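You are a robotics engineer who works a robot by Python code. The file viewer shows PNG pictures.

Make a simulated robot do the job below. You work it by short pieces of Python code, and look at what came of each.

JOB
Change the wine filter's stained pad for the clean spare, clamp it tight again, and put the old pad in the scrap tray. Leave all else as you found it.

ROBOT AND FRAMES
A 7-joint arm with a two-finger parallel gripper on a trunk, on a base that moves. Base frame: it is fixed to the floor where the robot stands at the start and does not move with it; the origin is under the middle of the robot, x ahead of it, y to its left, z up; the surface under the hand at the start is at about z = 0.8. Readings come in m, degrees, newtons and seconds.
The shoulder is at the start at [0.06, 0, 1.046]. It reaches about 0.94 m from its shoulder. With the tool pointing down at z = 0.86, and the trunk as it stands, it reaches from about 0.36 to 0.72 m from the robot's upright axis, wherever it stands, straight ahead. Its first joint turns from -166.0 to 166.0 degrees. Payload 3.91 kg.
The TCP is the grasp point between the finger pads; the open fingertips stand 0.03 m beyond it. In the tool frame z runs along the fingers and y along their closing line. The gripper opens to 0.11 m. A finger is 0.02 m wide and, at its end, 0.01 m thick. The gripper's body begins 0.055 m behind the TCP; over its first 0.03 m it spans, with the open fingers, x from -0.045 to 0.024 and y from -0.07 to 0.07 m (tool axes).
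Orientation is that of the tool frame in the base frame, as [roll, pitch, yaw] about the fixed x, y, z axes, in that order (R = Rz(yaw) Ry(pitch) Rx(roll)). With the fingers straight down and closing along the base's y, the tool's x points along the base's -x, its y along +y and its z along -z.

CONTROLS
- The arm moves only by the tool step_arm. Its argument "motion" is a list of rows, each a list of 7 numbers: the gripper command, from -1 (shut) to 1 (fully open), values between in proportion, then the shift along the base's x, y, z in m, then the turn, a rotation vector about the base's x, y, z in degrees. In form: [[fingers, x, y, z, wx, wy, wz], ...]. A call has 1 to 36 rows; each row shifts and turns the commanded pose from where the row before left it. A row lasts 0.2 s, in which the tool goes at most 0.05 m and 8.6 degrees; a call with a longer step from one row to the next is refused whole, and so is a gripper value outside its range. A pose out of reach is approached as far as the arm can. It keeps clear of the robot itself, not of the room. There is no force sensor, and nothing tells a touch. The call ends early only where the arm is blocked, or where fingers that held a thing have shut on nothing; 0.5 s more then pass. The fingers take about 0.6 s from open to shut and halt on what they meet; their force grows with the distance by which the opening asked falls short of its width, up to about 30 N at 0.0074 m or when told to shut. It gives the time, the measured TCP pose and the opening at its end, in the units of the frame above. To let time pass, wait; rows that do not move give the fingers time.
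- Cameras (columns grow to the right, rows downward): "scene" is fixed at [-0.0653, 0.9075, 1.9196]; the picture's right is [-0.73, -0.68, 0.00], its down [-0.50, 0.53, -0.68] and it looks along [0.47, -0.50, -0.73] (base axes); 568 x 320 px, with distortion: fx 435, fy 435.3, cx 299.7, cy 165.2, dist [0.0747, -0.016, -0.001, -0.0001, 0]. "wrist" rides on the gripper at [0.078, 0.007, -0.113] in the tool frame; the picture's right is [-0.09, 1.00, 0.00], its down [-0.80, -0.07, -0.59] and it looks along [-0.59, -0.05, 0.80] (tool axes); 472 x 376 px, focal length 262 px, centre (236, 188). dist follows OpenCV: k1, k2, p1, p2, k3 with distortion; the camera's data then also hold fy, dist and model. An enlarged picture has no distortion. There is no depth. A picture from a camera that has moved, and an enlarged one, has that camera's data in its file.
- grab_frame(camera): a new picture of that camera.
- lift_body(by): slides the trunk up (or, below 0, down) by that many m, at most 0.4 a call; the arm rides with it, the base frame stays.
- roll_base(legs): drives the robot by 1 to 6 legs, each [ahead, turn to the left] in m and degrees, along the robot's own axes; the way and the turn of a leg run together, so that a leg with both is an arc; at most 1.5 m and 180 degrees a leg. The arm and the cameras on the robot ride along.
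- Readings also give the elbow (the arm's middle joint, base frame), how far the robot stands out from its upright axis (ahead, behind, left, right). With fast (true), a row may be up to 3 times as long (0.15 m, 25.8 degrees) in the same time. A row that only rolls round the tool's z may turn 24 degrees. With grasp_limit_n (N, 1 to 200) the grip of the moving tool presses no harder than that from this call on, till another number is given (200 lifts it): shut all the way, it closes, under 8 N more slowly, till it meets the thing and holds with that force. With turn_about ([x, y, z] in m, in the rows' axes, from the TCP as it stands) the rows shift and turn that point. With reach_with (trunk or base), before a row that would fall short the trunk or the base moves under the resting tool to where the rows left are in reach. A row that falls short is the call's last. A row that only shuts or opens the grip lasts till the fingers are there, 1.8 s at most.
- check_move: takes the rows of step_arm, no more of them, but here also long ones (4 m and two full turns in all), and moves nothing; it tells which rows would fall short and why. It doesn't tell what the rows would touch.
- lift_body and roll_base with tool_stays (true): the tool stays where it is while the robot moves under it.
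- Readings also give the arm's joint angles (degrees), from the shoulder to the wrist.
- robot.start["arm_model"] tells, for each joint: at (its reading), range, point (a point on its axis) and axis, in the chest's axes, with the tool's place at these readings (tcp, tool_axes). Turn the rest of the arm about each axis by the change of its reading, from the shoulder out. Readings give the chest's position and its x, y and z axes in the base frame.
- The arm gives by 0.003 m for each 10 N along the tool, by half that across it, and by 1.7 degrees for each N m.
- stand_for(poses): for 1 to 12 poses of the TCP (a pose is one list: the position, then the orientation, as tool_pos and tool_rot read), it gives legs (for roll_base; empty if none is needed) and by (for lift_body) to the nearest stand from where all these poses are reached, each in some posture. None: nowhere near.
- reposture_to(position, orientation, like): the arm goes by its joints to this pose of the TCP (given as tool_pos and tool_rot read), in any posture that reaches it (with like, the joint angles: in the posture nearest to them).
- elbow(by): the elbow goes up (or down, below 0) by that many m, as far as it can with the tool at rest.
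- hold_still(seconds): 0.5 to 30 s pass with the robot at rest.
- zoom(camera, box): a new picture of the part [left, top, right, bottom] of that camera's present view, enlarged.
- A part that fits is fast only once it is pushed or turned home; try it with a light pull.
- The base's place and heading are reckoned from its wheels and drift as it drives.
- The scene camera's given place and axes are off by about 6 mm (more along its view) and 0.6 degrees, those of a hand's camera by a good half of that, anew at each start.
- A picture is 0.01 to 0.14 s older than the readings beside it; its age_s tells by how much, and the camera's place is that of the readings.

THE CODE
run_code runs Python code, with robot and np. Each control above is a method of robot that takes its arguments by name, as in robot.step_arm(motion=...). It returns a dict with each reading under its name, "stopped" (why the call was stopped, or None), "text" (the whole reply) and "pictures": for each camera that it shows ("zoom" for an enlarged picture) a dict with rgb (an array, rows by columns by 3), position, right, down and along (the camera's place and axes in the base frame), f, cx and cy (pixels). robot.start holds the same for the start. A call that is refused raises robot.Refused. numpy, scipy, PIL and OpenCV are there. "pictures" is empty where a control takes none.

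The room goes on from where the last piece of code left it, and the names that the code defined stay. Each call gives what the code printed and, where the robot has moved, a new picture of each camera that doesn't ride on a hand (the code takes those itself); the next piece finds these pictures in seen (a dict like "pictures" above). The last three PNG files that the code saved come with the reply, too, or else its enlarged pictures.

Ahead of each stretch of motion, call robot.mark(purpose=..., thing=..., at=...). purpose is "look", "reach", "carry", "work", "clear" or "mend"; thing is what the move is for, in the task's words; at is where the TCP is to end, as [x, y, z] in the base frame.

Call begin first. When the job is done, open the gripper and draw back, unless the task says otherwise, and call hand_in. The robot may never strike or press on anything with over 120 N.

Request:
begin()

```text
The code runs in /workdir/runs/start0.
clock: 0.0
tool_pos: [0.4729, -0.1023, 1.1183]
tool_rot: [179.8, 0.0, -179.5]
gripper_width: 0.11
joint angles: [-31.9, 4.1, -49.4, 108.9, 4.1, 67.3, -19.4]
elbow: [0.1201, 0.0045, 1.4242]
trunk travel left (down, up): [-0.491, 0.119]
robot x, y, heading: [-0.0, 0.0026, 0.1]
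stands out: [0.523, 0.249, 0.258, 0.258]
chest position: [0.0253, 0.0002, 1.0491]
chest axes: [[0.9997, 0.0, -0.0238], [0.0, 1.0, -0.0001], [0.0238, 0.0001, 0.9997]]
at 0 s; pictures: scene
```

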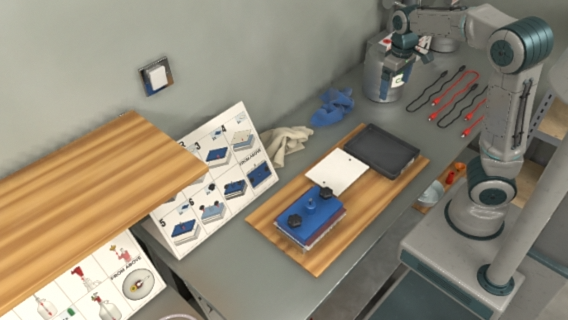

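```python
from PIL import Image
import cv2
def save(p,name,scale=1):
    im=Image.fromarray(p['rgb'])
    if scale!=1: im=im.resize((int(im.width*scale),int(im.height*scale)),Image.LANCZOS)
    im.save(name)
print(robot.start.keys())
print(robot.start['arm_model'])
z1=robot.zoom(camera='scene',box=[260,170,360,260]); print(z1['text'])
z2=robot.zoom(camera='scene',box=[140,95,290,265])
w=robot.grab_frame(camera='wrist')
save(z1['pictures']['zoom'],'a.png');save(z2['pictures']['zoom'],'b.png');save(w['pictures']['wrist'],'c.png',2)
print({k:v for k,v in z1['pictures']['zoom'].items() if k!='rgb'},z1['pictures']['zoom']['rgb'].shape)
print({k:v for k,v in w['pictures']['wrist'].items() if k!='rgb'})
```

```text
dict_keys(['stopped', 'text', 'clock', 'tool_pos', 'tool_rot', 'gripper_width', 'joint angles', 'elbow', 'trunk travel left (down, up)', 'robot x, y, heading', 'stands out', 'chest position', 'chest axes', 'pictures', 'arm_model'])
{'at': [-31.87, 4.06, -49.43, 108.9, 4.07, 67.3, -19.43], 'range': [[-164.0, 164.0], [-84.0, 118.0], [-147.0, 147.0], [2.0, 147.0], [-164.0, 164.0], [-115.0, 115.0], [-172.0, 172.0]], 'point': [[0.039, -0.0001, -0.1633], [0.0352, -0.0001, -0.0033], [0.0394, 0.0042, 0.1105], [0.0851, 0.0027, 0.3753], [0.1977, -0.0331, 0.372], [0.4094, -0.1041, 0.2897], [0.4128, -0.1038, 0.2198]], 'axis': [[0.0238, 0.0001, -0.9997], [-0.5278, 0.8493, -0.0125], [0.0364, 0.0373, 0.9986], [0.3013, 0.9524, -0.0465], [0.8897, -0.2983, -0.3457], [0.3249, 0.9455, 0.0202], [0.0474, 0.005, -0.9989]], 'slides': [False, False, False, False, False, False, False], 'tcp': [0.4192, -0.1031, 0.0849], 'tool_axes': [[-0.9988, -0.0076, -0.0474], [-0.0078, 1.0, 0.0046], [0.0474, 0.005, -0.9989]]}
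3.56 times; it has an f, cx and cy of its own
{'position': array([-0.0653,  0.9075,  1.9196]), 'right': array([-0.729 , -0.6845,  0.    ]), 'down': array([-0.4998,  0.5323, -0.6832]), 'along': array([ 0.4677, -0.4981, -0.7302]), 'f': 1548.2, 'cx': 247.4, 'cy': -17.1, 'age_s': 0.042} (319, 568, 3)
{'position': array([ 0.3946, -0.0968,  1.2311]), 'right': array([0.08  , 0.9967, 0.0043]), 'down': array([ 0.8021, -0.0669,  0.5935]), 'along': array([ 0.5919, -0.044 , -0.8048]), 'f': 261.9, 'cx': 236.0, 'cy': 188.0, 'age_s': 0.029}
at 0 s; pictures: a.png, b.png, c.png
```

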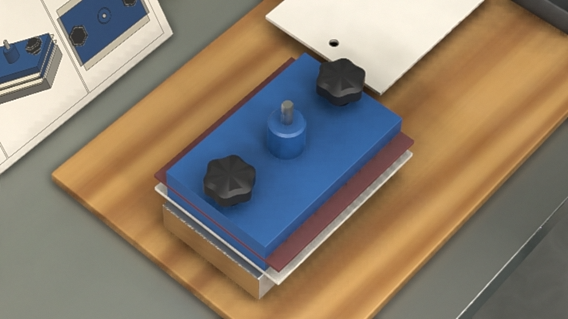

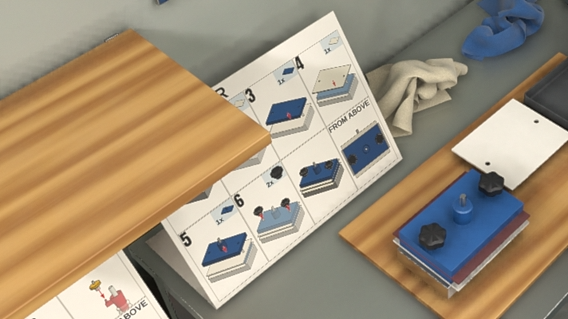

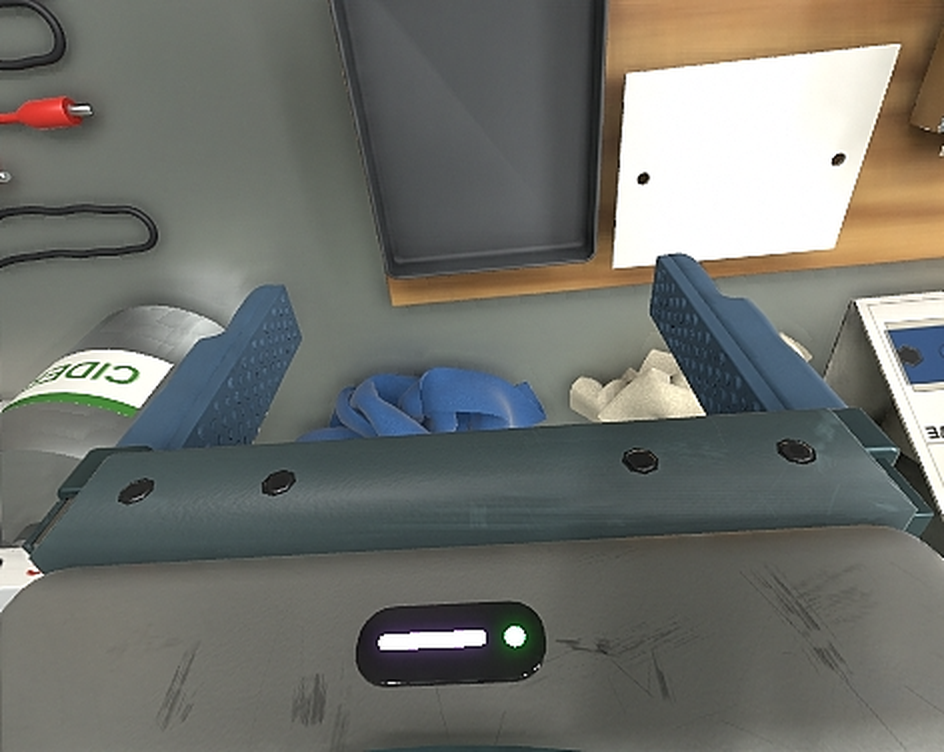

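```python
def Z(cam,box,name,scale=2):
    p=robot.zoom(camera=cam,box=box)['pictures']['zoom']; save(p,name,scale); return p
za=Z('scene',[190,110,285,170],'a.png')
zb=Z('scene',[150,185,245,250],'b.png')
zc=Z('scene',[195,150,290,210],'c.png')
```

```text
at 0 s; pictures: a.png, b.png, c.png
```

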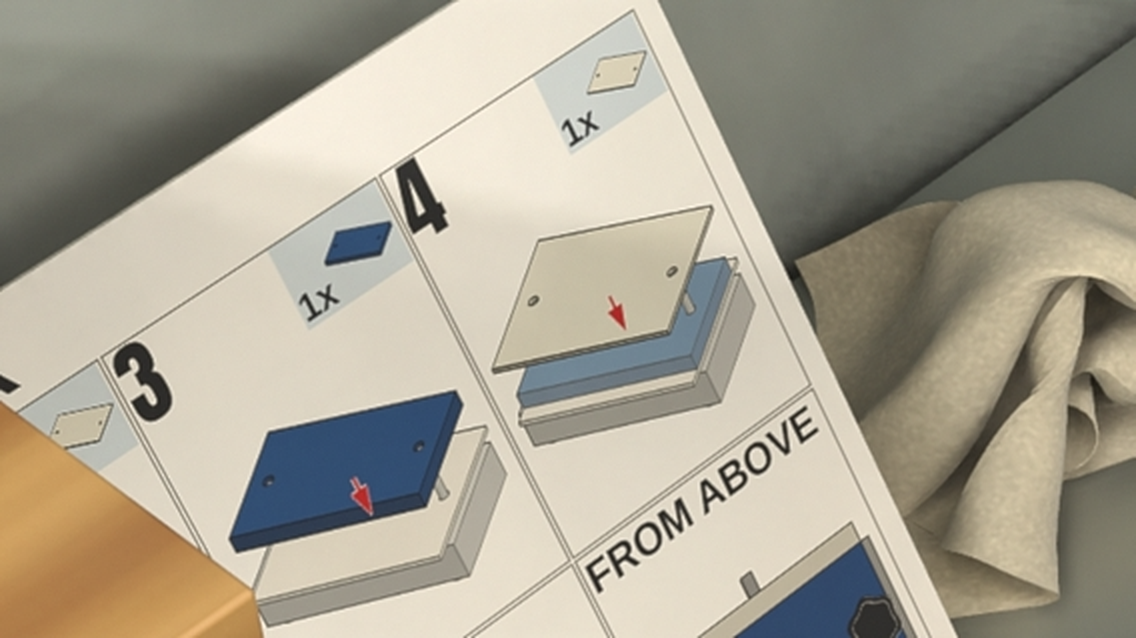

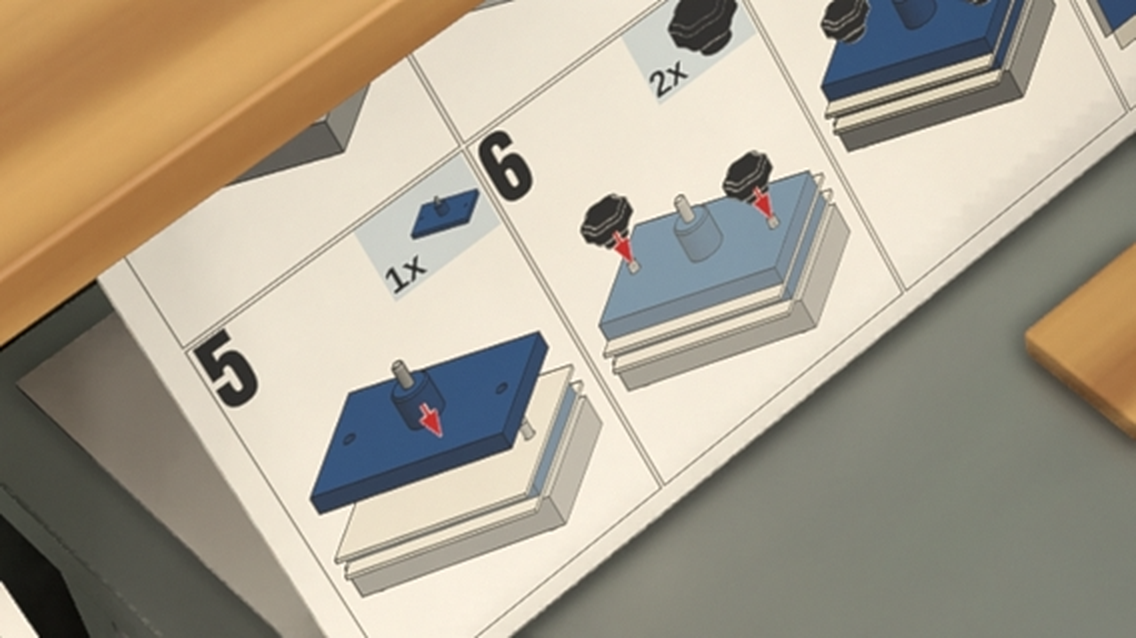

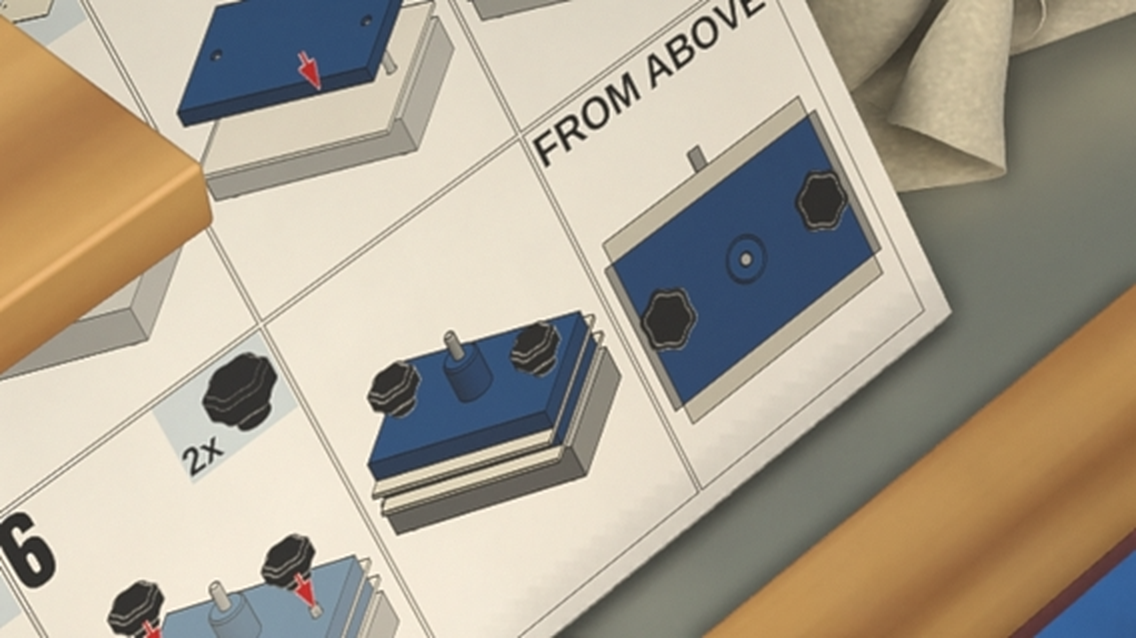

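```python
zd=Z('scene',[262,180,357,234],'a.png')
ze=Z('scene',[262,205,357,259],'b.png')
zf=Z('scene',[295,115,440,200],'c.png')
for p in (zd,ze,zf): print(p['f'],p['cx'],p['cy'],p['rgb'].shape)
```

```text
2578.0 226.1 -87.9 (319, 568, 3)
2581.9 225.7 -235.7 (319, 568, 3)
1635.3 30.9 188.4 (319, 568, 3)
at 0 s; pictures: a.png, b.png, c.png
```

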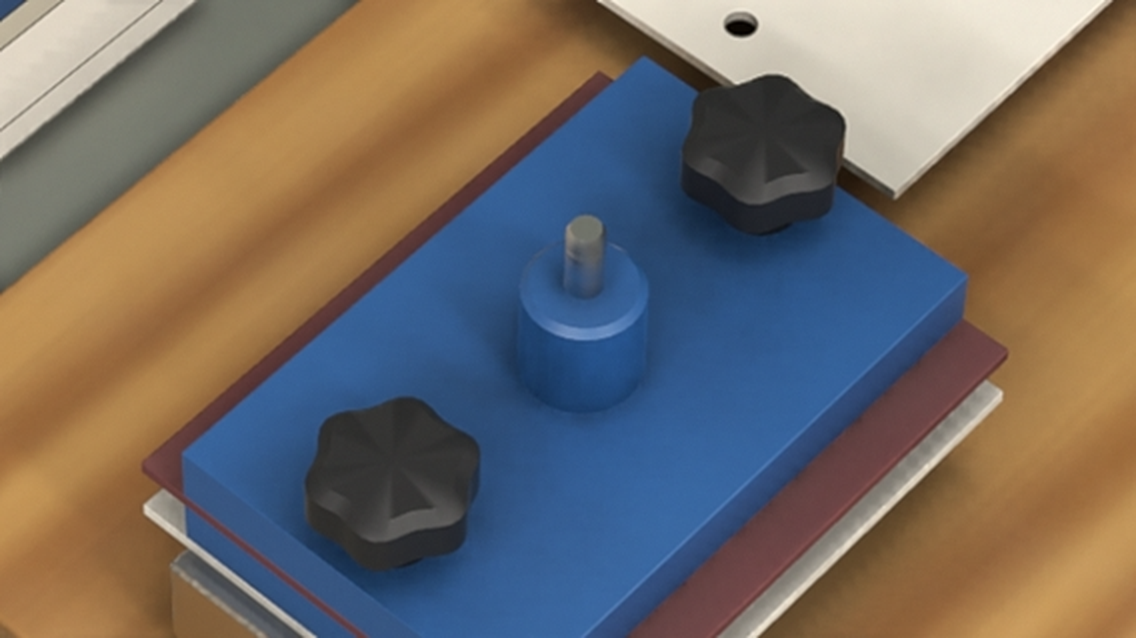

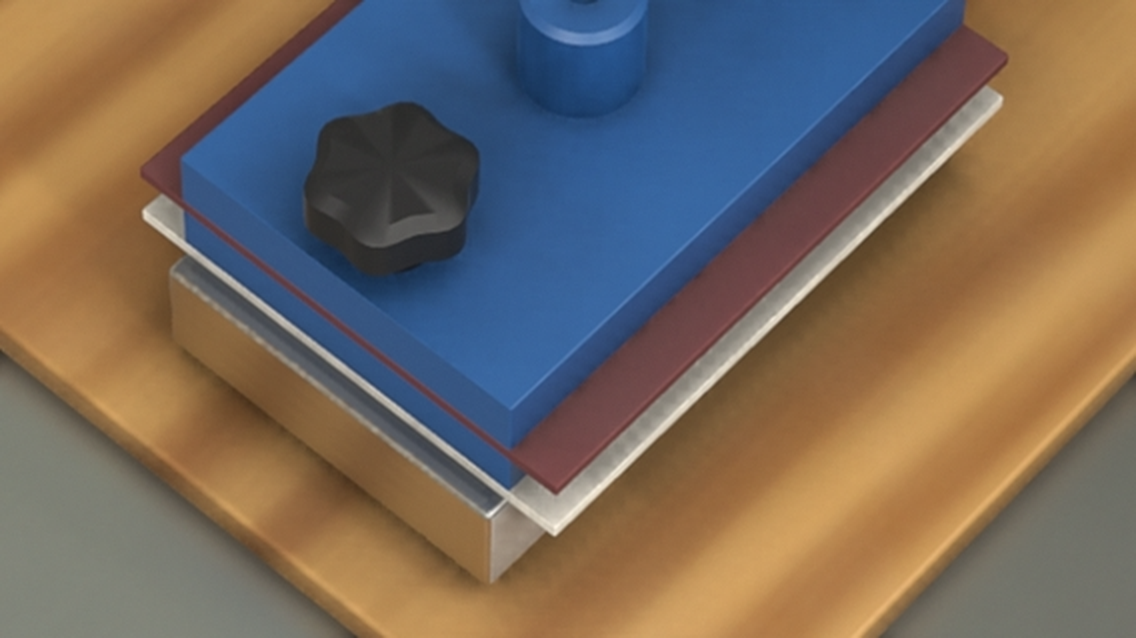

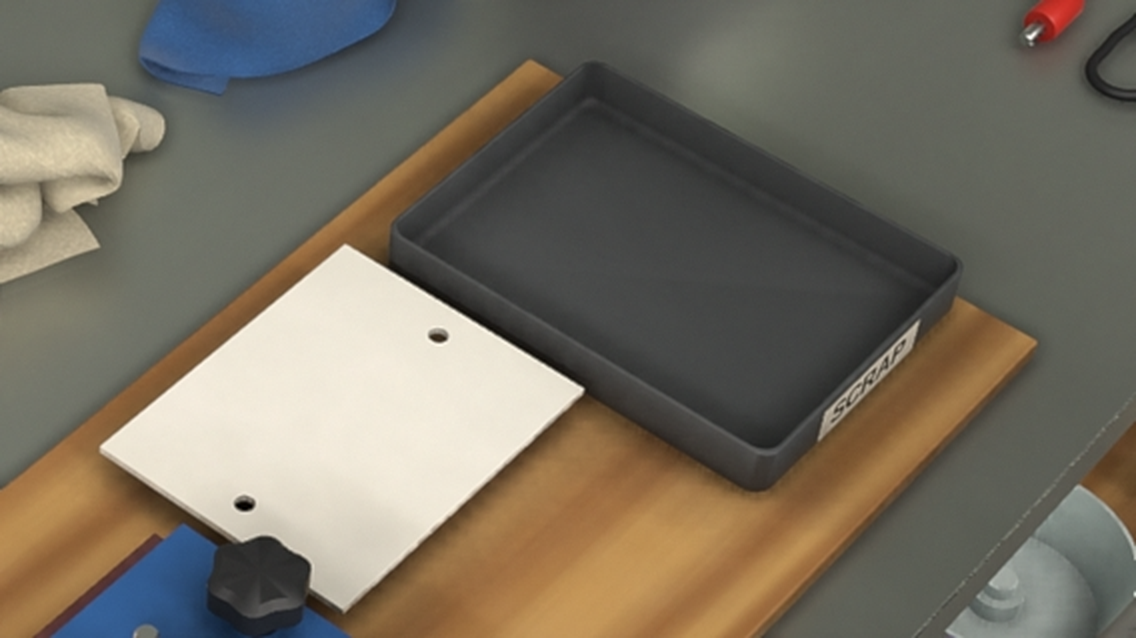

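```python
wa=Z('wrist',[290,5,472,150],'a.png')
wb=Z('wrist',[160,20,340,165],'b.png')
zg=Z('scene',[295,140,385,202],'c.png')
for p in (wa,wb,zg): print(p['f'],p['cx'],p['cy'],p['rgb'].shape)
```

```text
679.3 -140.0 474.5 (376, 472, 3)
679.3 199.7 435.6 (376, 472, 3)
2239.1 77.1 129.5 (319, 568, 3)
at 0 s; pictures: a.png, b.png, c.png
```

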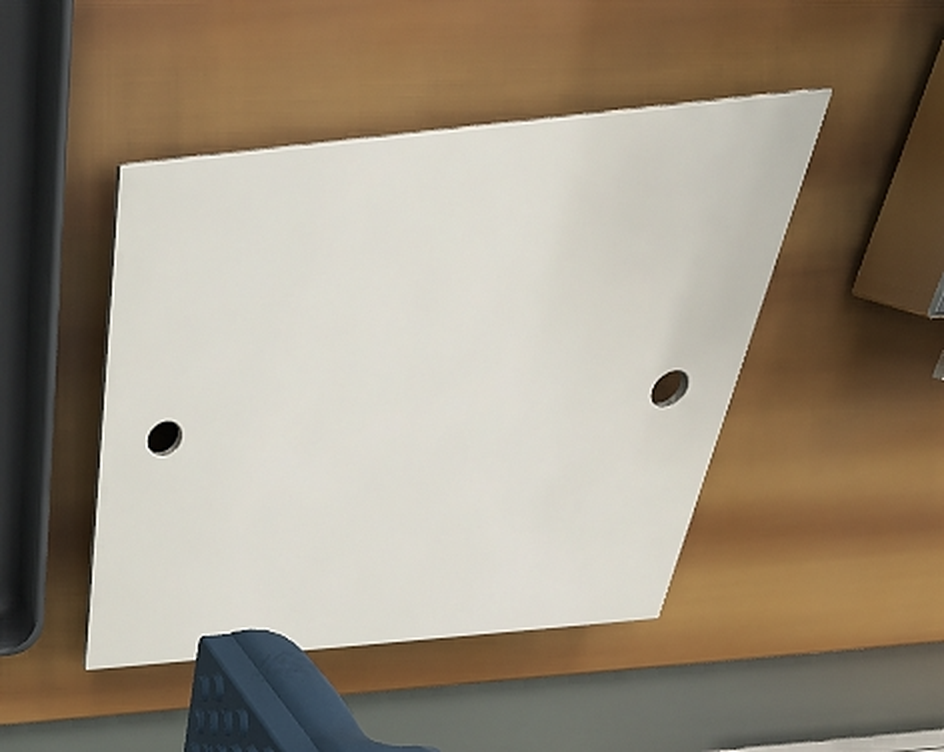

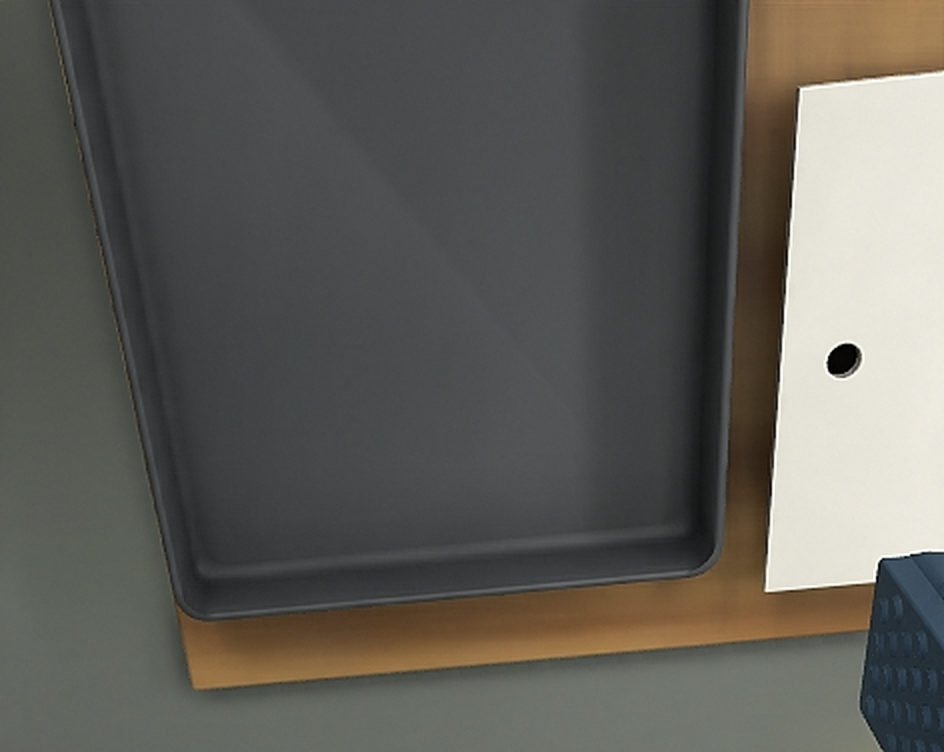

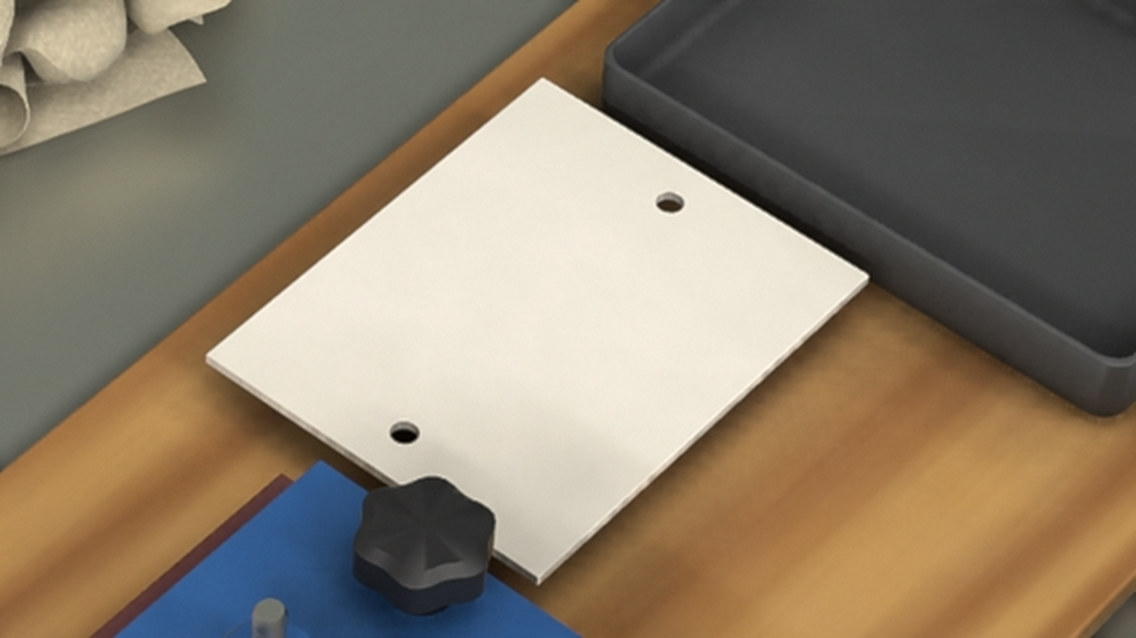

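```python
from scipy.spatial.transform import Rotation as Rot
np.set_printoptions(precision=4,suppress=True,linewidth=150)
def ray(p,u,v,s=2):
    u=u/s; v=v/s
    d=np.array(p['along'])+np.array(p['right'])*(u-p['cx'])/p['f']+np.array(p['down'])*(v-p['cy'])/p['f']
    return np.array(p['position']),d/np.linalg.norm(d)
def onz(p,u,v,z,s=2):
    o,d=ray(p,u,v,s); return o+d*(z-o[2])/d[2]
def tri(*rs):
    A=np.zeros((3,3));b=np.zeros(3)
    for o,d in rs:
        M=np.eye(3)-np.outer(d,d);A+=M;b+=M@o
    x=np.linalg.solve(A,b)
    return x,[round(float(np.linalg.norm(np.cross(x-o,d))),4) for o,d in rs]
def proj(p,X,s=2):
    d=np.array(X)-p['position']; z=d@p['along']
    return np.array([(d@p['right']/z*p['f']+p['cx'])*s,(d@p['down']/z*p['f']+p['cy'])*s])
prs={'farR':((87,669),(543,78)),'nearR':((120,166),(869,276)),'nearL':((832,90),(538,578)),'farL':((659,617),(206,356)),'hR':((164,438),(670,202)),'hL':((669,388),(404,432))}
P={}
for k,(a,b) in prs.items():
    P[k],e=tri(ray(wa,*a),ray(zg,*b));print(k,P[k],e)
print('board corner',tri(ray(wb,194,688),ray(zf,530,59)))
print('tray corners',tri(ray(wb,186,612),ray(zf,591,62)),tri(ray(wb,715,568),ray(zf,392,228)))
for a,b in [('farR','nearR'),('nearR','nearL'),('nearL','farL'),('farL','farR'),('hR','hL')]: print(a,b,np.linalg.norm(P[a]-P[b]))
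for z in (0.85,0.86,0.87,0.88):
    print(z,[onz(zd,*q,z) for q in [(600,72),(1008,350),(143,464)]],onz(ze,557,486,z))
print([onz(ze,*q,0.81) for q in [(491,583),(173,339)]])
```

```text
farR [0.5924 0.0079 0.8273] [0.0021, 0.0021]
nearR [0.4517 0.0056 0.8283] [0.0033, 0.0033]
nearL [0.4486 0.1817 0.8303] [0.0029, 0.0029]
farL [0.5883 0.1845 0.8296] [0.0022, 0.0022]
hR [0.5218 0.0246 0.8279] [0.0029, 0.0029]
hL [0.5188 0.1649 0.8298] [0.0028, 0.0028]
board corner (array([ 0.6289, -0.188 ,  0.7962]), [0.0024, 0.0024])
tray corners (array([ 0.5868, -0.1797,  0.8245]), [0.0032, 0.0032]) (array([ 0.5798, -0.0105,  0.8339]), [0.002, 0.002])
farR nearR 0.14073791019345763
nearR nearL 0.1761732699517795
nearL farL 0.13979638398049588
farL farR 0.17667669786225507
hR hL 0.14042675243915914
0.85 [array([0.5273, 0.2176, 0.85  ]), array([0.3869, 0.2154, 0.85  ]), array([0.5245, 0.3943, 0.85  ])] [0.3842 0.3915 0.85  ]
0.86 [array([0.5218, 0.2241, 0.86  ]), array([0.3826, 0.2218, 0.86  ]), array([0.519 , 0.3991, 0.86  ])] [0.38   0.3963 0.86  ]
0.87 [array([0.5163, 0.2305, 0.87  ]), array([0.3784, 0.2283, 0.87  ]), array([0.5135, 0.4039, 0.87  ])] [0.3758 0.4011 0.87  ]
0.88 [array([0.5107, 0.237 , 0.88  ]), array([0.3742, 0.2348, 0.88  ]), array([0.508 , 0.4087, 0.88  ])] [0.3716 0.4059 0.88  ]
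[array([0.3941, 0.404 , 0.81  ]), array([0.5026, 0.4071, 0.81  ])]
at 0 s; pictures: none, as the robot has not moved
```

```python
zh=Z('scene',[150,170,400,320],'a.png')
zi=Z('scene',[340,0,500,100],'b.png')
zj=Z('scene',[330,100,568,320],'c.png')
```

```text
at 0 s; pictures: a.png, b.png, c.png
```

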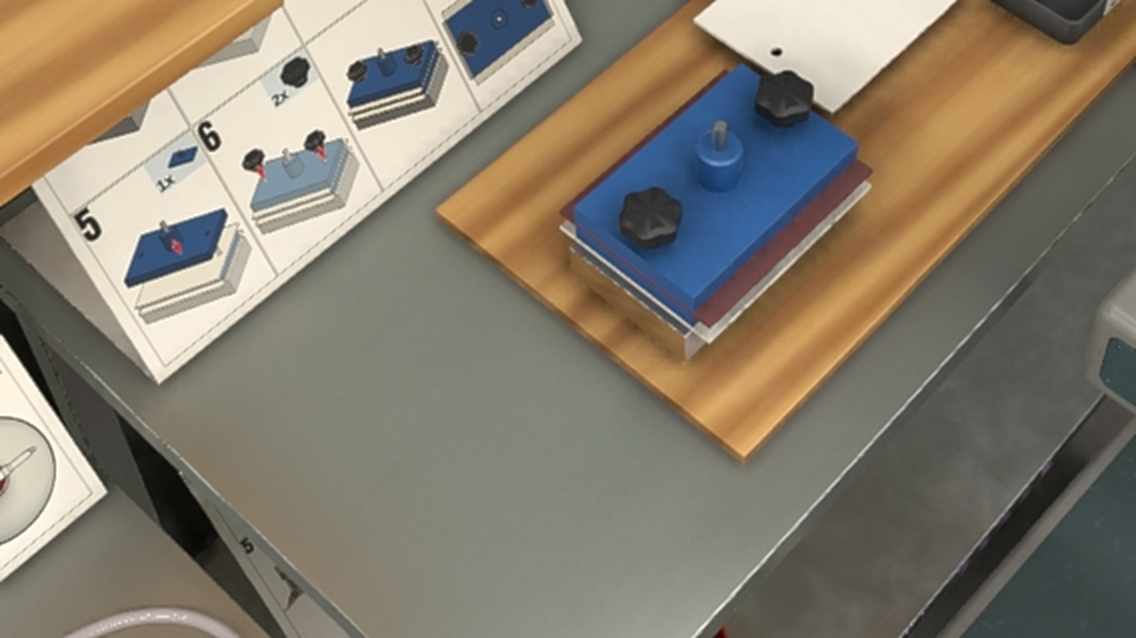

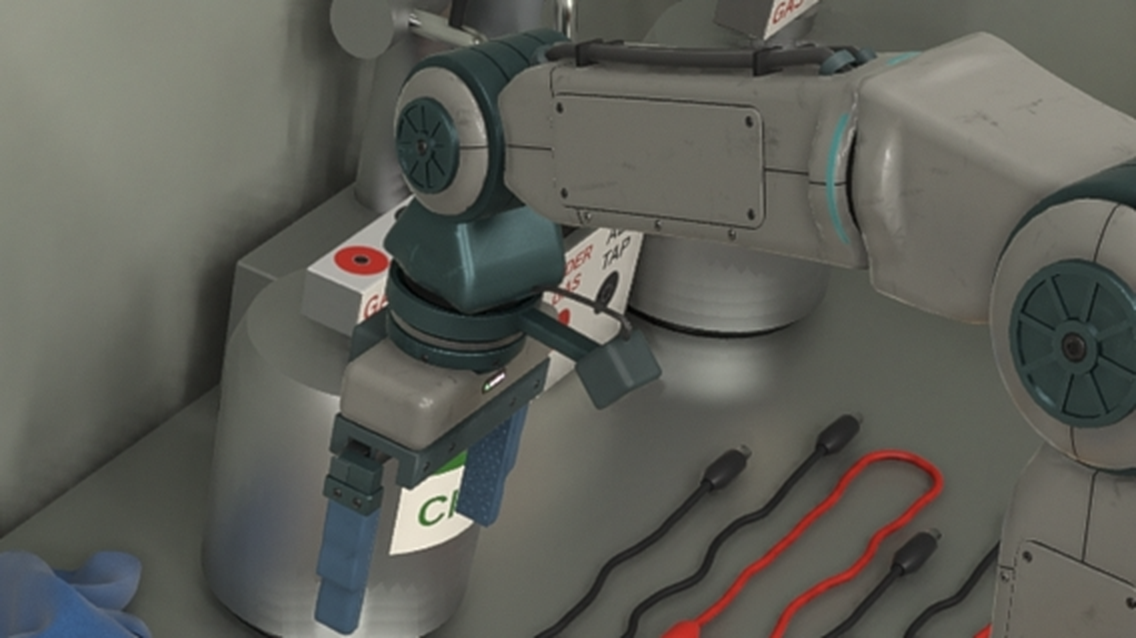

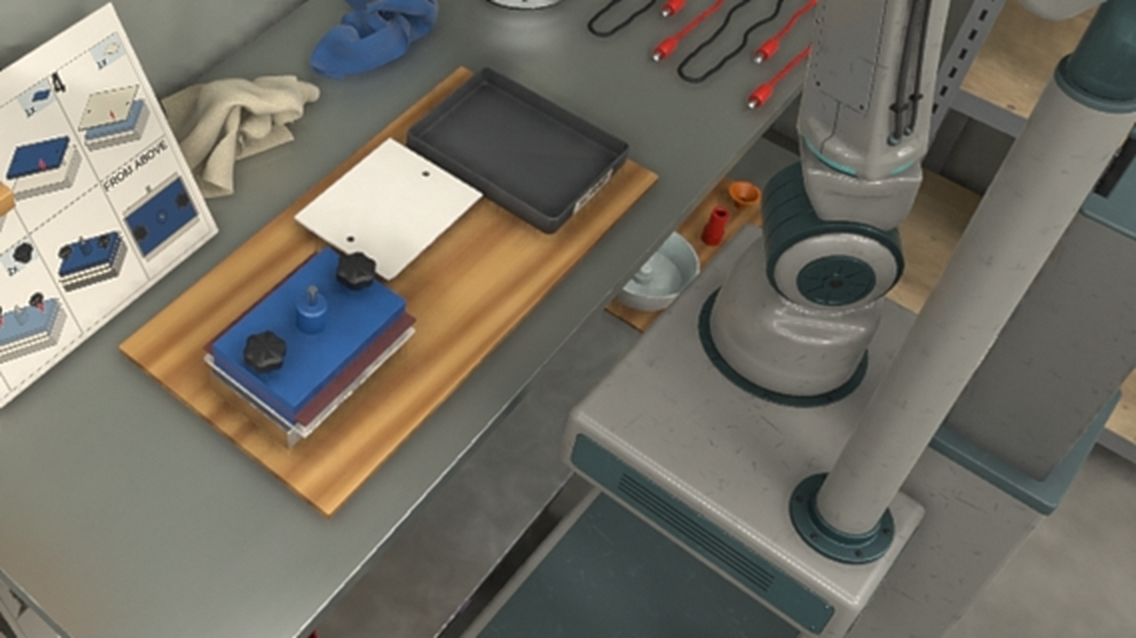

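```python
print('board',onz(zh,437,210,.8),onz(zh,743,456,.8),onz(zf,1037,343,.8),onz(zf,530,59,.8))
print('table edge',onz(zh,690,636,.792),onz(zh,1134,163,.792),onz(zh,360,632,.792),onz(zh,160,440,.792))
print('card',onz(zh,160,384,.792),onz(zh,582,40,.792))
print('tray rim',[onz(zf,*q,.828) for q in [(591,62),(392,228),(768,455),(962,264)]])
print('platform',[onz(zj,*q,.88) for q in [(572,412),(850,600),(755,226)]])
print('knobs', [onz(zd,393,470,z) for z in (.885,.89,.895)], [onz(zd,765,137,z) for z in (.885,.89,.895)])
AM=robot.start['arm_model']
q0=np.array(AM['at']);AP=np.array(AM['point']);AX=np.array(AM['axis']);AX/=np.linalg.norm(AX,axis=1)[:,None];RG=np.array(AM['range'])
def fk(q,cp,ca,pts=False):
    R=np.eye(3);t=np.zeros(3);PP=[]
    for i in range(7):
        PP.append(R@AP[i]+t)
        Ri=Rot.from_rotvec(AX[i]*np.radians(q[i]-q0[i])).as_matrix()
        t=t+R@(AP[i]-Ri@AP[i]);R=R@Ri
    C=np.array(ca).T
    p=C@(R@np.array(AM['tcp'])+t)+cp; Rt=C@R@np.array(AM['tool_axes']).T
    if pts: return p,Rt,np.array([C@x+cp for x in PP])
    return p,Rt
S=robot.start
print(fk(q0,S['chest position'],S['chest axes'],True))
print(robot.check_move(motion=[[1,0,0.33,-0.2,0,0,0]])['text'])
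```

```text
board [0.6187 0.4316 0.8   ] [0.3212 0.4269 0.8   ] [ 0.3303 -0.1882  0.8   ] [ 0.6294 -0.1851  0.8   ]
table edge [0.2656 0.5385 0.792 ] [0.2714 0.0375 0.792 ] [0.4173 0.6774 0.792 ] [0.6175 0.6827 0.792 ]
card [0.6527 0.657  0.792 ] [0.6639 0.2362 0.792 ]
tray rim [array([ 0.5883, -0.177 ,  0.828 ]), array([ 0.5856, -0.0159,  0.828 ]), array([ 0.3709, -0.0183,  0.828 ]), array([ 0.3739, -0.1814,  0.828 ])]
platform [array([0.1946, 0.2193, 0.88  ]), array([-0.0882,  0.2148,  0.88  ]), array([ 0.1851, -0.1172,  0.88  ])]
knobs [array([0.4591, 0.3703, 0.885 ]), array([0.4565, 0.3729, 0.89  ]), array([0.454 , 0.3755, 0.895 ])] [array([0.4618, 0.2273, 0.885 ]), array([0.4593, 0.2306, 0.89  ]), array([0.4567, 0.2339, 0.895 ])]
(array([ 0.4464, -0.1029,  1.124 ]), array([[-0.9996, -0.0077,  0.0236],
       [-0.0076,  1.    ,  0.0049],
       [-0.0236,  0.0047, -0.9997]]), array([[ 0.0604,  0.0001,  0.8849],
       [ 0.0604,  0.0001,  1.045 ],
       [ 0.0673,  0.0044,  1.1586],
       [ 0.1193,  0.0029,  1.4223],
       [ 0.2318, -0.0329,  1.4163],
       [ 0.4415, -0.1039,  1.329 ],
       [ 0.4432, -0.1036,  1.259 ]]))
every row is in reach
at 0 s; pictures: scene
```

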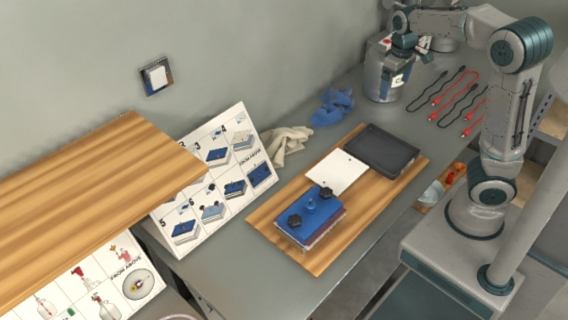

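```python
from PIL import ImageDraw
def Rm(rpy): return Rot.from_euler('xyz',rpy,degrees=True).as_matrix()
def overlay(p,name,pts=(),lines=(),s=2,col=(255,0,0)):
    im=Image.fromarray(p['rgb']);im=im.resize((im.width*s,im.height*s),Image.LANCZOS);d=ImageDraw.Draw(im)
    for X in pts:
        u,v=proj(p,X,s);d.line([u-5,v,u+5,v],fill=col);d.line([u,v-5,u,v+5],fill=col)
    for L in lines:
        d.line([tuple(proj(p,X,s)) for X in L],fill=(0,255,0))
    im.save(name)
R=Rm(S['tool_rot']);p=np.array(S['tool_pos'])
tips=[p+R@np.array([a,b,.03]) for a in (-.01,.01) for b in (-.055,.055)]
overlay(zi,'a.png',tips+[p+R@np.array([0,0,-.205])],[[t+np.array([-.0265,0,.0057]) for t in tips]])
overlay(w['pictures']['wrist'],'b.png',tips)
r=robot.check_move(motion=[[1,0,0,0,0,0,0]]);print({k:v for k,v in r.items() if k!='pictures'})
print({k:v for k,v in w.items() if k!='pictures'})
```

```text
{'stopped': None, 'text': 'every row is in reach', 'every row is in reach': ''}
{'stopped': None, 'text': 'taken', 'taken': ''}
at 0 s; pictures: scene, a.png, b.png
```

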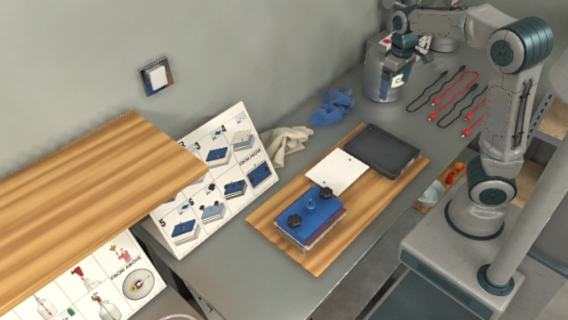

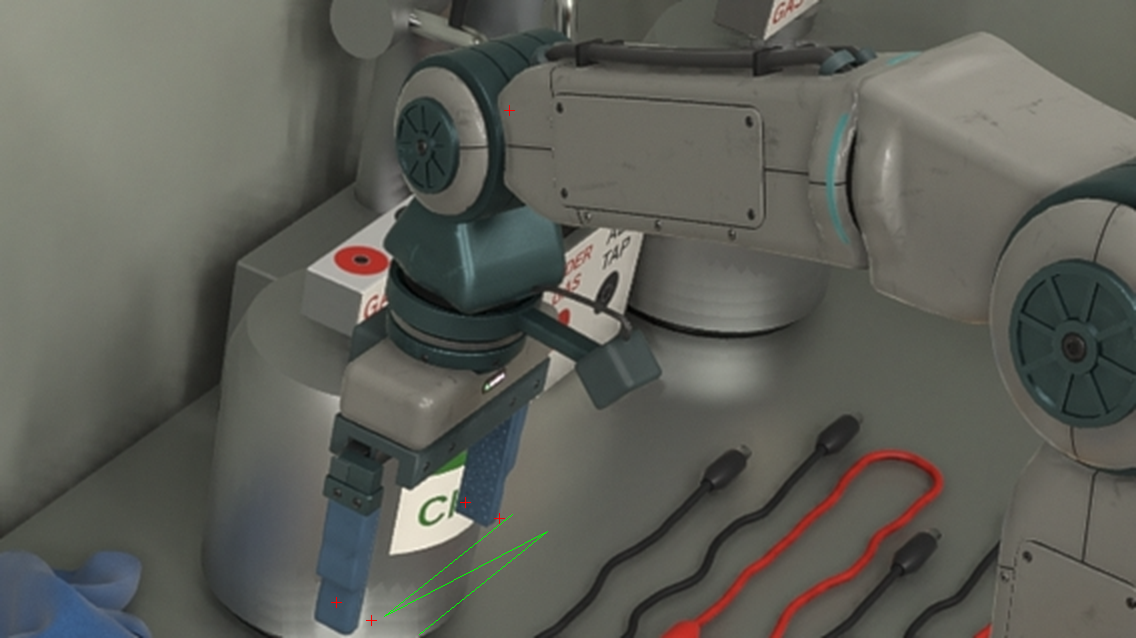

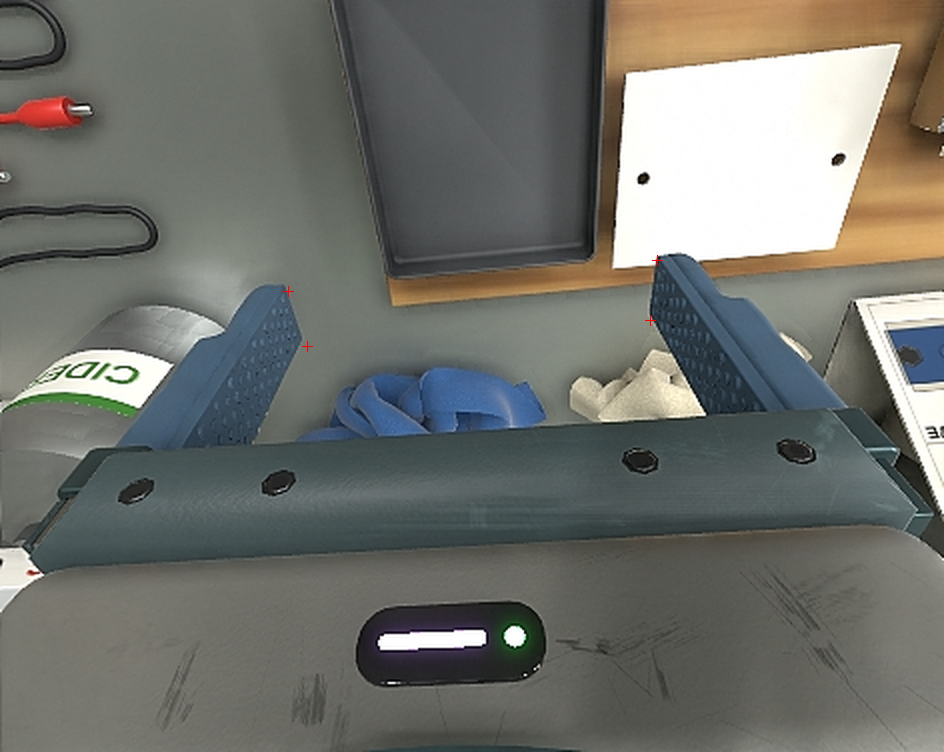

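```python
def Rz(a): return Rot.from_euler('z',a,degrees=True).as_matrix()
def Ry(a): return Rot.from_euler('y',a,degrees=True).as_matrix()
def Rx(a): return Rot.from_euler('x',a,degrees=True).as_matrix()
RD=np.diag([-1.,1,-1])
def Rdown(a): return Rz(a)@RD
def Rside(yaw,tilt,up=1):
    B=np.array([[0,up,0],[0,0,up],[1,0,0]],float).T
    return Rz(yaw)@Ry(tilt)@B
def rpy(R): return Rot.from_matrix(R).as_euler('xyz',degrees=True)
def poses(up):
    return {'kR':([.458,.232,.905],Rdown(0)),'kL':([.456,.374,.905],Rdown(0)),'kpark':([.58,.37,.835],Rdown(0)),'ppark':([.42,.55,.85],Rdown(0)),
 'old':([.368,.303,.855],Rside(0,10,up)),'oldup':([.368,.303,.92],Rside(0,0,up)),'mid':([.42,.13,.94],Rside(-45,10,up)),'tray':([.48,-.025,.875],Rside(-90,27,up)),
 'prespare':([.41,.095,.855],Rside(0,28,up)),'spare':([.44,.095,.84],Rside(0,28,up)),'spareup':([.43,.095,.91],Rside(0,12,up))}
for up in (1,-1):
    PS=poses(up)
    print(up,robot.stand_for(poses=[list(map(float,list(p)+list(rpy(R)))) for p,R in PS.values()])['text'])
    for k,(p,R) in PS.items():
        print('  ',k,robot.stand_for(poses=[list(map(float,list(p)+list(rpy(R))))])['text'].replace('\n',' | '))
```

```text
1 legs: [[0.0, -71.6], [-0.2372, 0.0], [0.0, 71.6]]
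by: 0.1
   kR legs: [] | by: 0.0
   kL legs: [] | by: 0.0
   kpark legs: [[0.0, -90.0], [-0.15, 0.0], [0.0, 90.0]] | by: 0.0
   ppark legs: [[0.0, -90.0], [-0.075, 0.0], [0.0, 90.0]] | by: 0.0
   old legs: [] | by: 0.0
   oldup legs: [] | by: 0.0
   mid legs: [] | by: 0.0
   tray legs: [] | by: 0.0
   prespare legs: [[0.0, 45.0], [-0.1061, 0.0], [0.0, -45.0]] | by: 0.0
   spare legs: [] | by: 0.1
   spareup legs: [[0.0, 45.0], [-0.1061, 0.0], [0.0, -45.0]] | by: 0.0
-1 legs: [[0.0, -71.6], [-0.2372, 0.0], [0.0, 71.6]]
by: 0.1
   kR legs: [] | by: 0.0
   kL legs: [] | by: 0.0
   kpark legs: [[0.0, -90.0], [-0.15, 0.0], [0.0, 90.0]] | by: 0.0
   ppark legs: [[0.0, -90.0], [-0.075, 0.0], [0.0, 90.0]] | by: 0.0
   old legs: [] | by: 0.0
   oldup legs: [] | by: 0.0
   mid legs: [] | by: 0.0
   tray legs: [] | by: 0.0
   prespare legs: [[0.0, 45.0], [-0.1061, 0.0], [0.0, -45.0]] | by: 0.0
   spare legs: [] | by: 0.1
   spareup legs: [[0.0, 45.0], [-0.1061, 0.0], [0.0, -45.0]] | by: 0.0
at 0 s; pictures: scene
```

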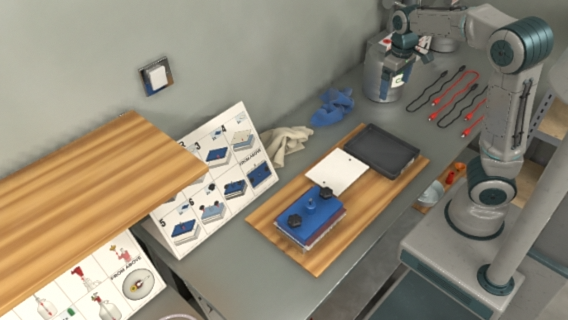

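```python
p0=np.array(S['tool_pos']);R0=Rm(S['tool_rot'])
def rows_for(seq,p=None,R=None,g=1):
    p=p0 if p is None else p; R=R0 if R is None else R
    out=[]
    for q,Q in seq:
        out.append([g]+list(map(float,np.array(q)-p))+list(map(float,Rot.from_matrix(Q@R.T).as_rotvec(degrees=True))));p=np.array(q);R=Q
    return out
for d in (.62,.65,.67,.69,.71,.73,.75):
    a=np.radians(35)
    print(d,robot.check_move(motion=rows_for([([.06+d*np.cos(a),d*np.sin(a),.84],Rdown(0))]))['text'])
for back in (.1,.13):
  for dz in (0,-.1):
    for up in (1,-1):
      PS=poses(up);o=np.array([back,0,dz])
      seq=[([.36,.53,.95],Rdown(0)),([.33,.303,.87],Rside(0,10,up))]+[PS[k] for k in ('old','oldup','mid','tray','prespare','spare','spareup','oldup','old')]
      print(back,dz,up,robot.check_move(motion=rows_for([(np.array(p)+o,R) for p,R in seq]))['text'])
```

```text
0.62 every row is in reach
0.65 every row is in reach
0.67 every row is in reach
0.69 every row is in reach
0.71 every row is in reach
0.73 every row is in reach
0.75 would fall short: row 1 (row 1: the arm is stretched; short by 0.017 m and 0.0 degrees; no clear posture reaches the last pose from here; it does with the base 0.1 m ahead and 0.0 to the left; it does with the tool turned by [21.0, -21.0, 0.0] degrees about the base axes; with reach_with the robot looks for a place from which the rows are in reach)
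0.1 0 1 every row is in reach
0.1 0 -1 every row is in reach
0.1 -0.1 1 every row is in reach
0.1 -0.1 -1 every row is in reach
0.13 0 1 every row is in reach
0.13 0 -1 every row is in reach
0.13 -0.1 1 every row is in reach
0.13 -0.1 -1 would fall short: row 8 (row 8: joint 5 at its end (1 is at the shoulder); short by 0.011 m and 0.0 degrees; another posture of the arm reaches the last pose; with reach_with the robot looks for a place from which the rows are in reach)
at 0 s; pictures: scene
```

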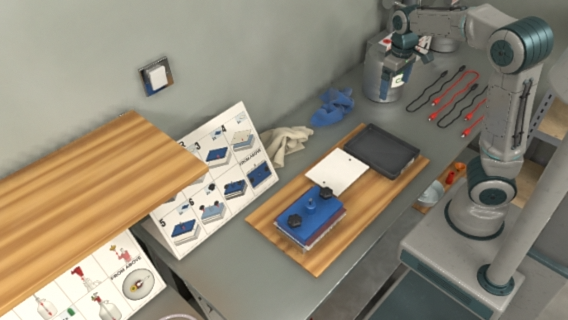

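```python
for back in (0,.04,.07):
    for up in (1,):
      PS=poses(up);o=np.array([back,0,0])
      seq=[([.36,.53,.95],Rdown(0)),([.33,.303,.87],Rside(0,10,up))]+[PS[k] for k in ('old','oldup','mid','tray','prespare','spare','spareup','oldup','old')]
      print(back,up,robot.check_move(motion=rows_for([(np.array(p)+o,R) for p,R in seq]))['text'])
zk=Z('scene',[0,60,300,320],'a.png')
for z in (1.1,1.2,1.3): 
    s0=robot.start['pictures']['scene']; print(z,onz(s0,209,170,z,1),onz(s0,134,110,z,1))
print('wall',onz(s0,270,128,.79,1))
```

```text
0 1 would fall short: row 7, 8, 9, 10 (row 7: joint 4 at its end (1 is at the shoulder); short by 0.051 m and 33.0 degrees; another posture of the arm reaches the last pose; with reach_with the robot looks for a place from which the rows are in reach)
0.04 1 would fall short: row 7, 8, 9, 10 (row 7: joint 4 at its end (1 is at the shoulder); short by 0.03 m and 19.0 degrees; another posture of the arm reaches the last pose; with reach_with the robot looks for a place from which the rows are in reach)
0.07 1 would fall short: row 7, 9, 10 (row 7: joint 4 at its end (1 is at the shoulder); short by 0.01 m and 7.0 degrees; another posture of the arm reaches the last pose; with reach_with the robot looks for a place from which the rows are in reach)
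1.1 [0.617  0.5192 1.1   ] [0.9648 0.5192 1.1   ]
1.2 [0.5338 0.5666 1.2   ] [0.8392 0.5665 1.2   ]
1.3 [0.4505 0.614  1.3   ] [0.7135 0.6139 1.3   ]
wall [0.8767 0.072  0.79  ]
at 0 s; pictures: scene, a.png
```

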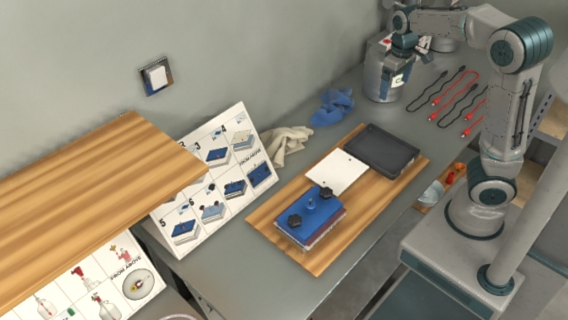

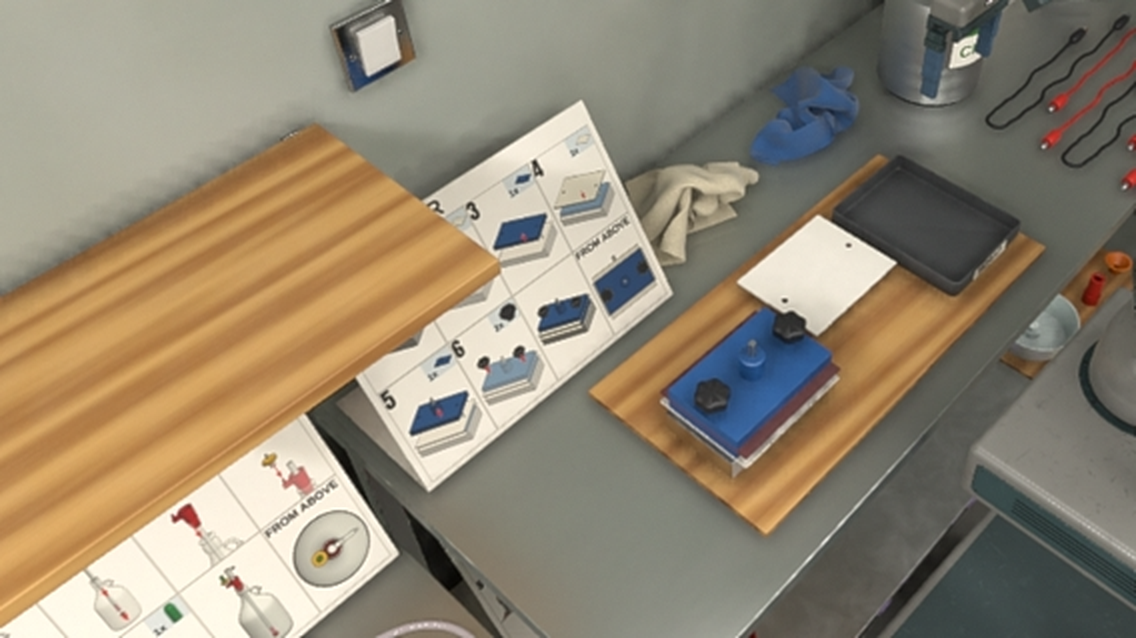

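```python
ST={}
def upd(r,show=True):
    ST['r']=r;ST['p']=np.array(r['tool_pos']);ST['R']=Rm(r['tool_rot']);ST['w']=r['gripper_width'];ST['q']=np.array(r['joint angles'])
    if show: print('t',r['clock'],'p',ST['p'],'rot',r['tool_rot'],'w',ST['w'],'q',ST['q'],'trunk',r['trunk travel left (down, up)'],'STOP' if r['stopped'] else '',r['stopped'] or '')
    return r
robot.mark(purpose='reach',thing="filter's right clamp knob",at=[.458,.232,.905])
r=upd(robot.roll_base(legs=[[-0.12,0]]));print(r['text'])
print(fk(ST['q'],r['chest position'],r['chest axes'])[0])
```

```text
t 1.8 p [ 0.3556 -0.0997  1.1171] rot [179.9, -0.1, -179.4] w 0.11 q [-31.6   5.  -50.6 108.8   5.3  67.2 -21.5] trunk [-0.491, 0.119]  
clock: 1.8
tool_pos: [0.3556, -0.0997, 1.1171]
tool_rot: [179.9, -0.1, -179.4]
gripper_width: 0.11
joint angles: [-31.6, 5.0, -50.6, 108.8, 5.3, 67.2, -21.5]
elbow: [0.0065, 0.002, 1.4221]
trunk travel left (down, up): [-0.491, 0.119]
robot x, y, heading: [-0.1152, -0.0042, 0.1]
stands out: [0.524, 0.249, 0.259, 0.258]
chest position: [-0.0924, 0.0097, 1.0503]
chest axes: [[0.9997, -0.0001, -0.0236], [-0.0001, 1.0, -0.0083], [0.0236, 0.0083, 0.9997]]
[ 0.3293 -0.0981  1.1228]
at 2 s; pictures: scene
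```

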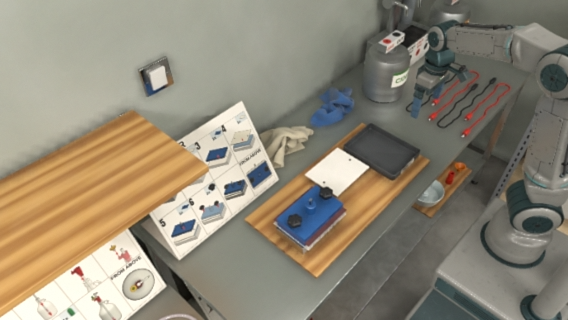

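```python
CMD={'p':ST['p'].copy(),'R':ST['R'].copy(),'g':1.0}
def G(w): return float(np.clip(w/0.055-1,-1,1))
def mkrows(f,vmax=0.04,wmax=8.0,g=None,ease=True,nmin=1,gramp=False):
    # f(s)->(p,R), s in 0..1 ; sampled by arc length, with a soft start and stop
    ss=np.linspace(0,1,401);Q=[f(s) for s in ss]
    c=np.r_[0,np.cumsum([max(np.linalg.norm(b[0]-a[0])/vmax,np.degrees(Rot.from_matrix(b[1]@a[1].T).magnitude())/wmax,1e-9) for a,b in zip(Q,Q[1:])])]
    T=c[-1]
    n=max(nmin,int(np.ceil(T+(1.0 if ease and T>1 else 0))))
    wts=np.ones(n)
    if ease and n>2: wts[0]=wts[-1]=0.5
    sv=np.interp(np.cumsum(wts)/wts.sum()*T,c,ss)
    g0=CMD['g'];g=g0 if g is None else g
    return [(g0+(g-g0)*min(1,(i+1)/max(1,n*0.7)) if gramp else g,)+tuple(f(s)) for i,s in enumerate(sv)]
def torows(seq):
    p,R=CMD['p'],CMD['R'];rows=[]
    for g,q,Q in seq:
        rows.append([float(g)]+[float(x) for x in q-p]+[float(x) for x in Rot.from_matrix(Q@R.T).as_rotvec(degrees=True)]);p,R=q,Q
    return rows
def run(seq,show=True,**kw):
    for i in range(0,len(seq),36):
        part=seq[i:i+36]
        r=upd(robot.step_arm(motion=torows(part),**kw),show)
        CMD['g'],CMD['p'],CMD['R']=part[-1][0],np.array(part[-1][1]),np.array(part[-1][2])
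        if show: print('   err mm',(ST['p']-CMD['p'])*1000,'deg',Rot.from_matrix(ST['R']@CMD['R'].T).as_rotvec(degrees=True).round(2))
        if r['stopped']:
            print(r['text']);CMD['p'],CMD['R']=ST['p'].copy(),ST['R'].copy();raise RuntimeError('stopped')
    return r
def line(p1,R1,p0=None,R0=None):
    p0=CMD['p'].copy() if p0 is None else np.array(p0);R0=CMD['R'].copy() if R0 is None else R0
    rv=Rot.from_matrix(R1@R0.T).as_rotvec();p1=np.array(p1,float)
    return lambda s:(p0+(p1-p0)*s,Rot.from_rotvec(rv*s).as_matrix()@R0)
def go(p1,R1=None,g=None,vmax=0.04,wmax=8.0,gramp=True,nmin=1,**kw):
    return run(mkrows(line(p1,CMD['R'] if R1 is None else R1),vmax,wmax,g,gramp=gramp,nmin=nmin),**kw)
def W(name=None,box=None,scale=2):
    p=robot.grab_frame(camera='wrist')['pictures']['wrist'] if box is None else robot.zoom(camera='wrist',box=box)['pictures']['zoom']
    p['tp']=ST['p'].copy();p['tR']=ST['R'].copy()
    if name: save(p,name,scale)
    return p
r=go([.43,.2,1.04],Rdown(-45),g=G(.09))
print(r['pictures'].keys())
w1=W('a.png')
```

```text
t 4.1 p [0.4316 0.1986 1.0354] rot [179.7, 0.2, 135.0] w 0.0909 q [-57.2  27.4 -46.7  98.3  22.5  62.3  48.5] trunk [-0.491, 0.119]  
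   err mm [ 1.6 -1.4 -4.6] deg [ 0.07 -0.35  0.  ]
dict_keys([])
at 4 s; pictures: scene, a.png
```

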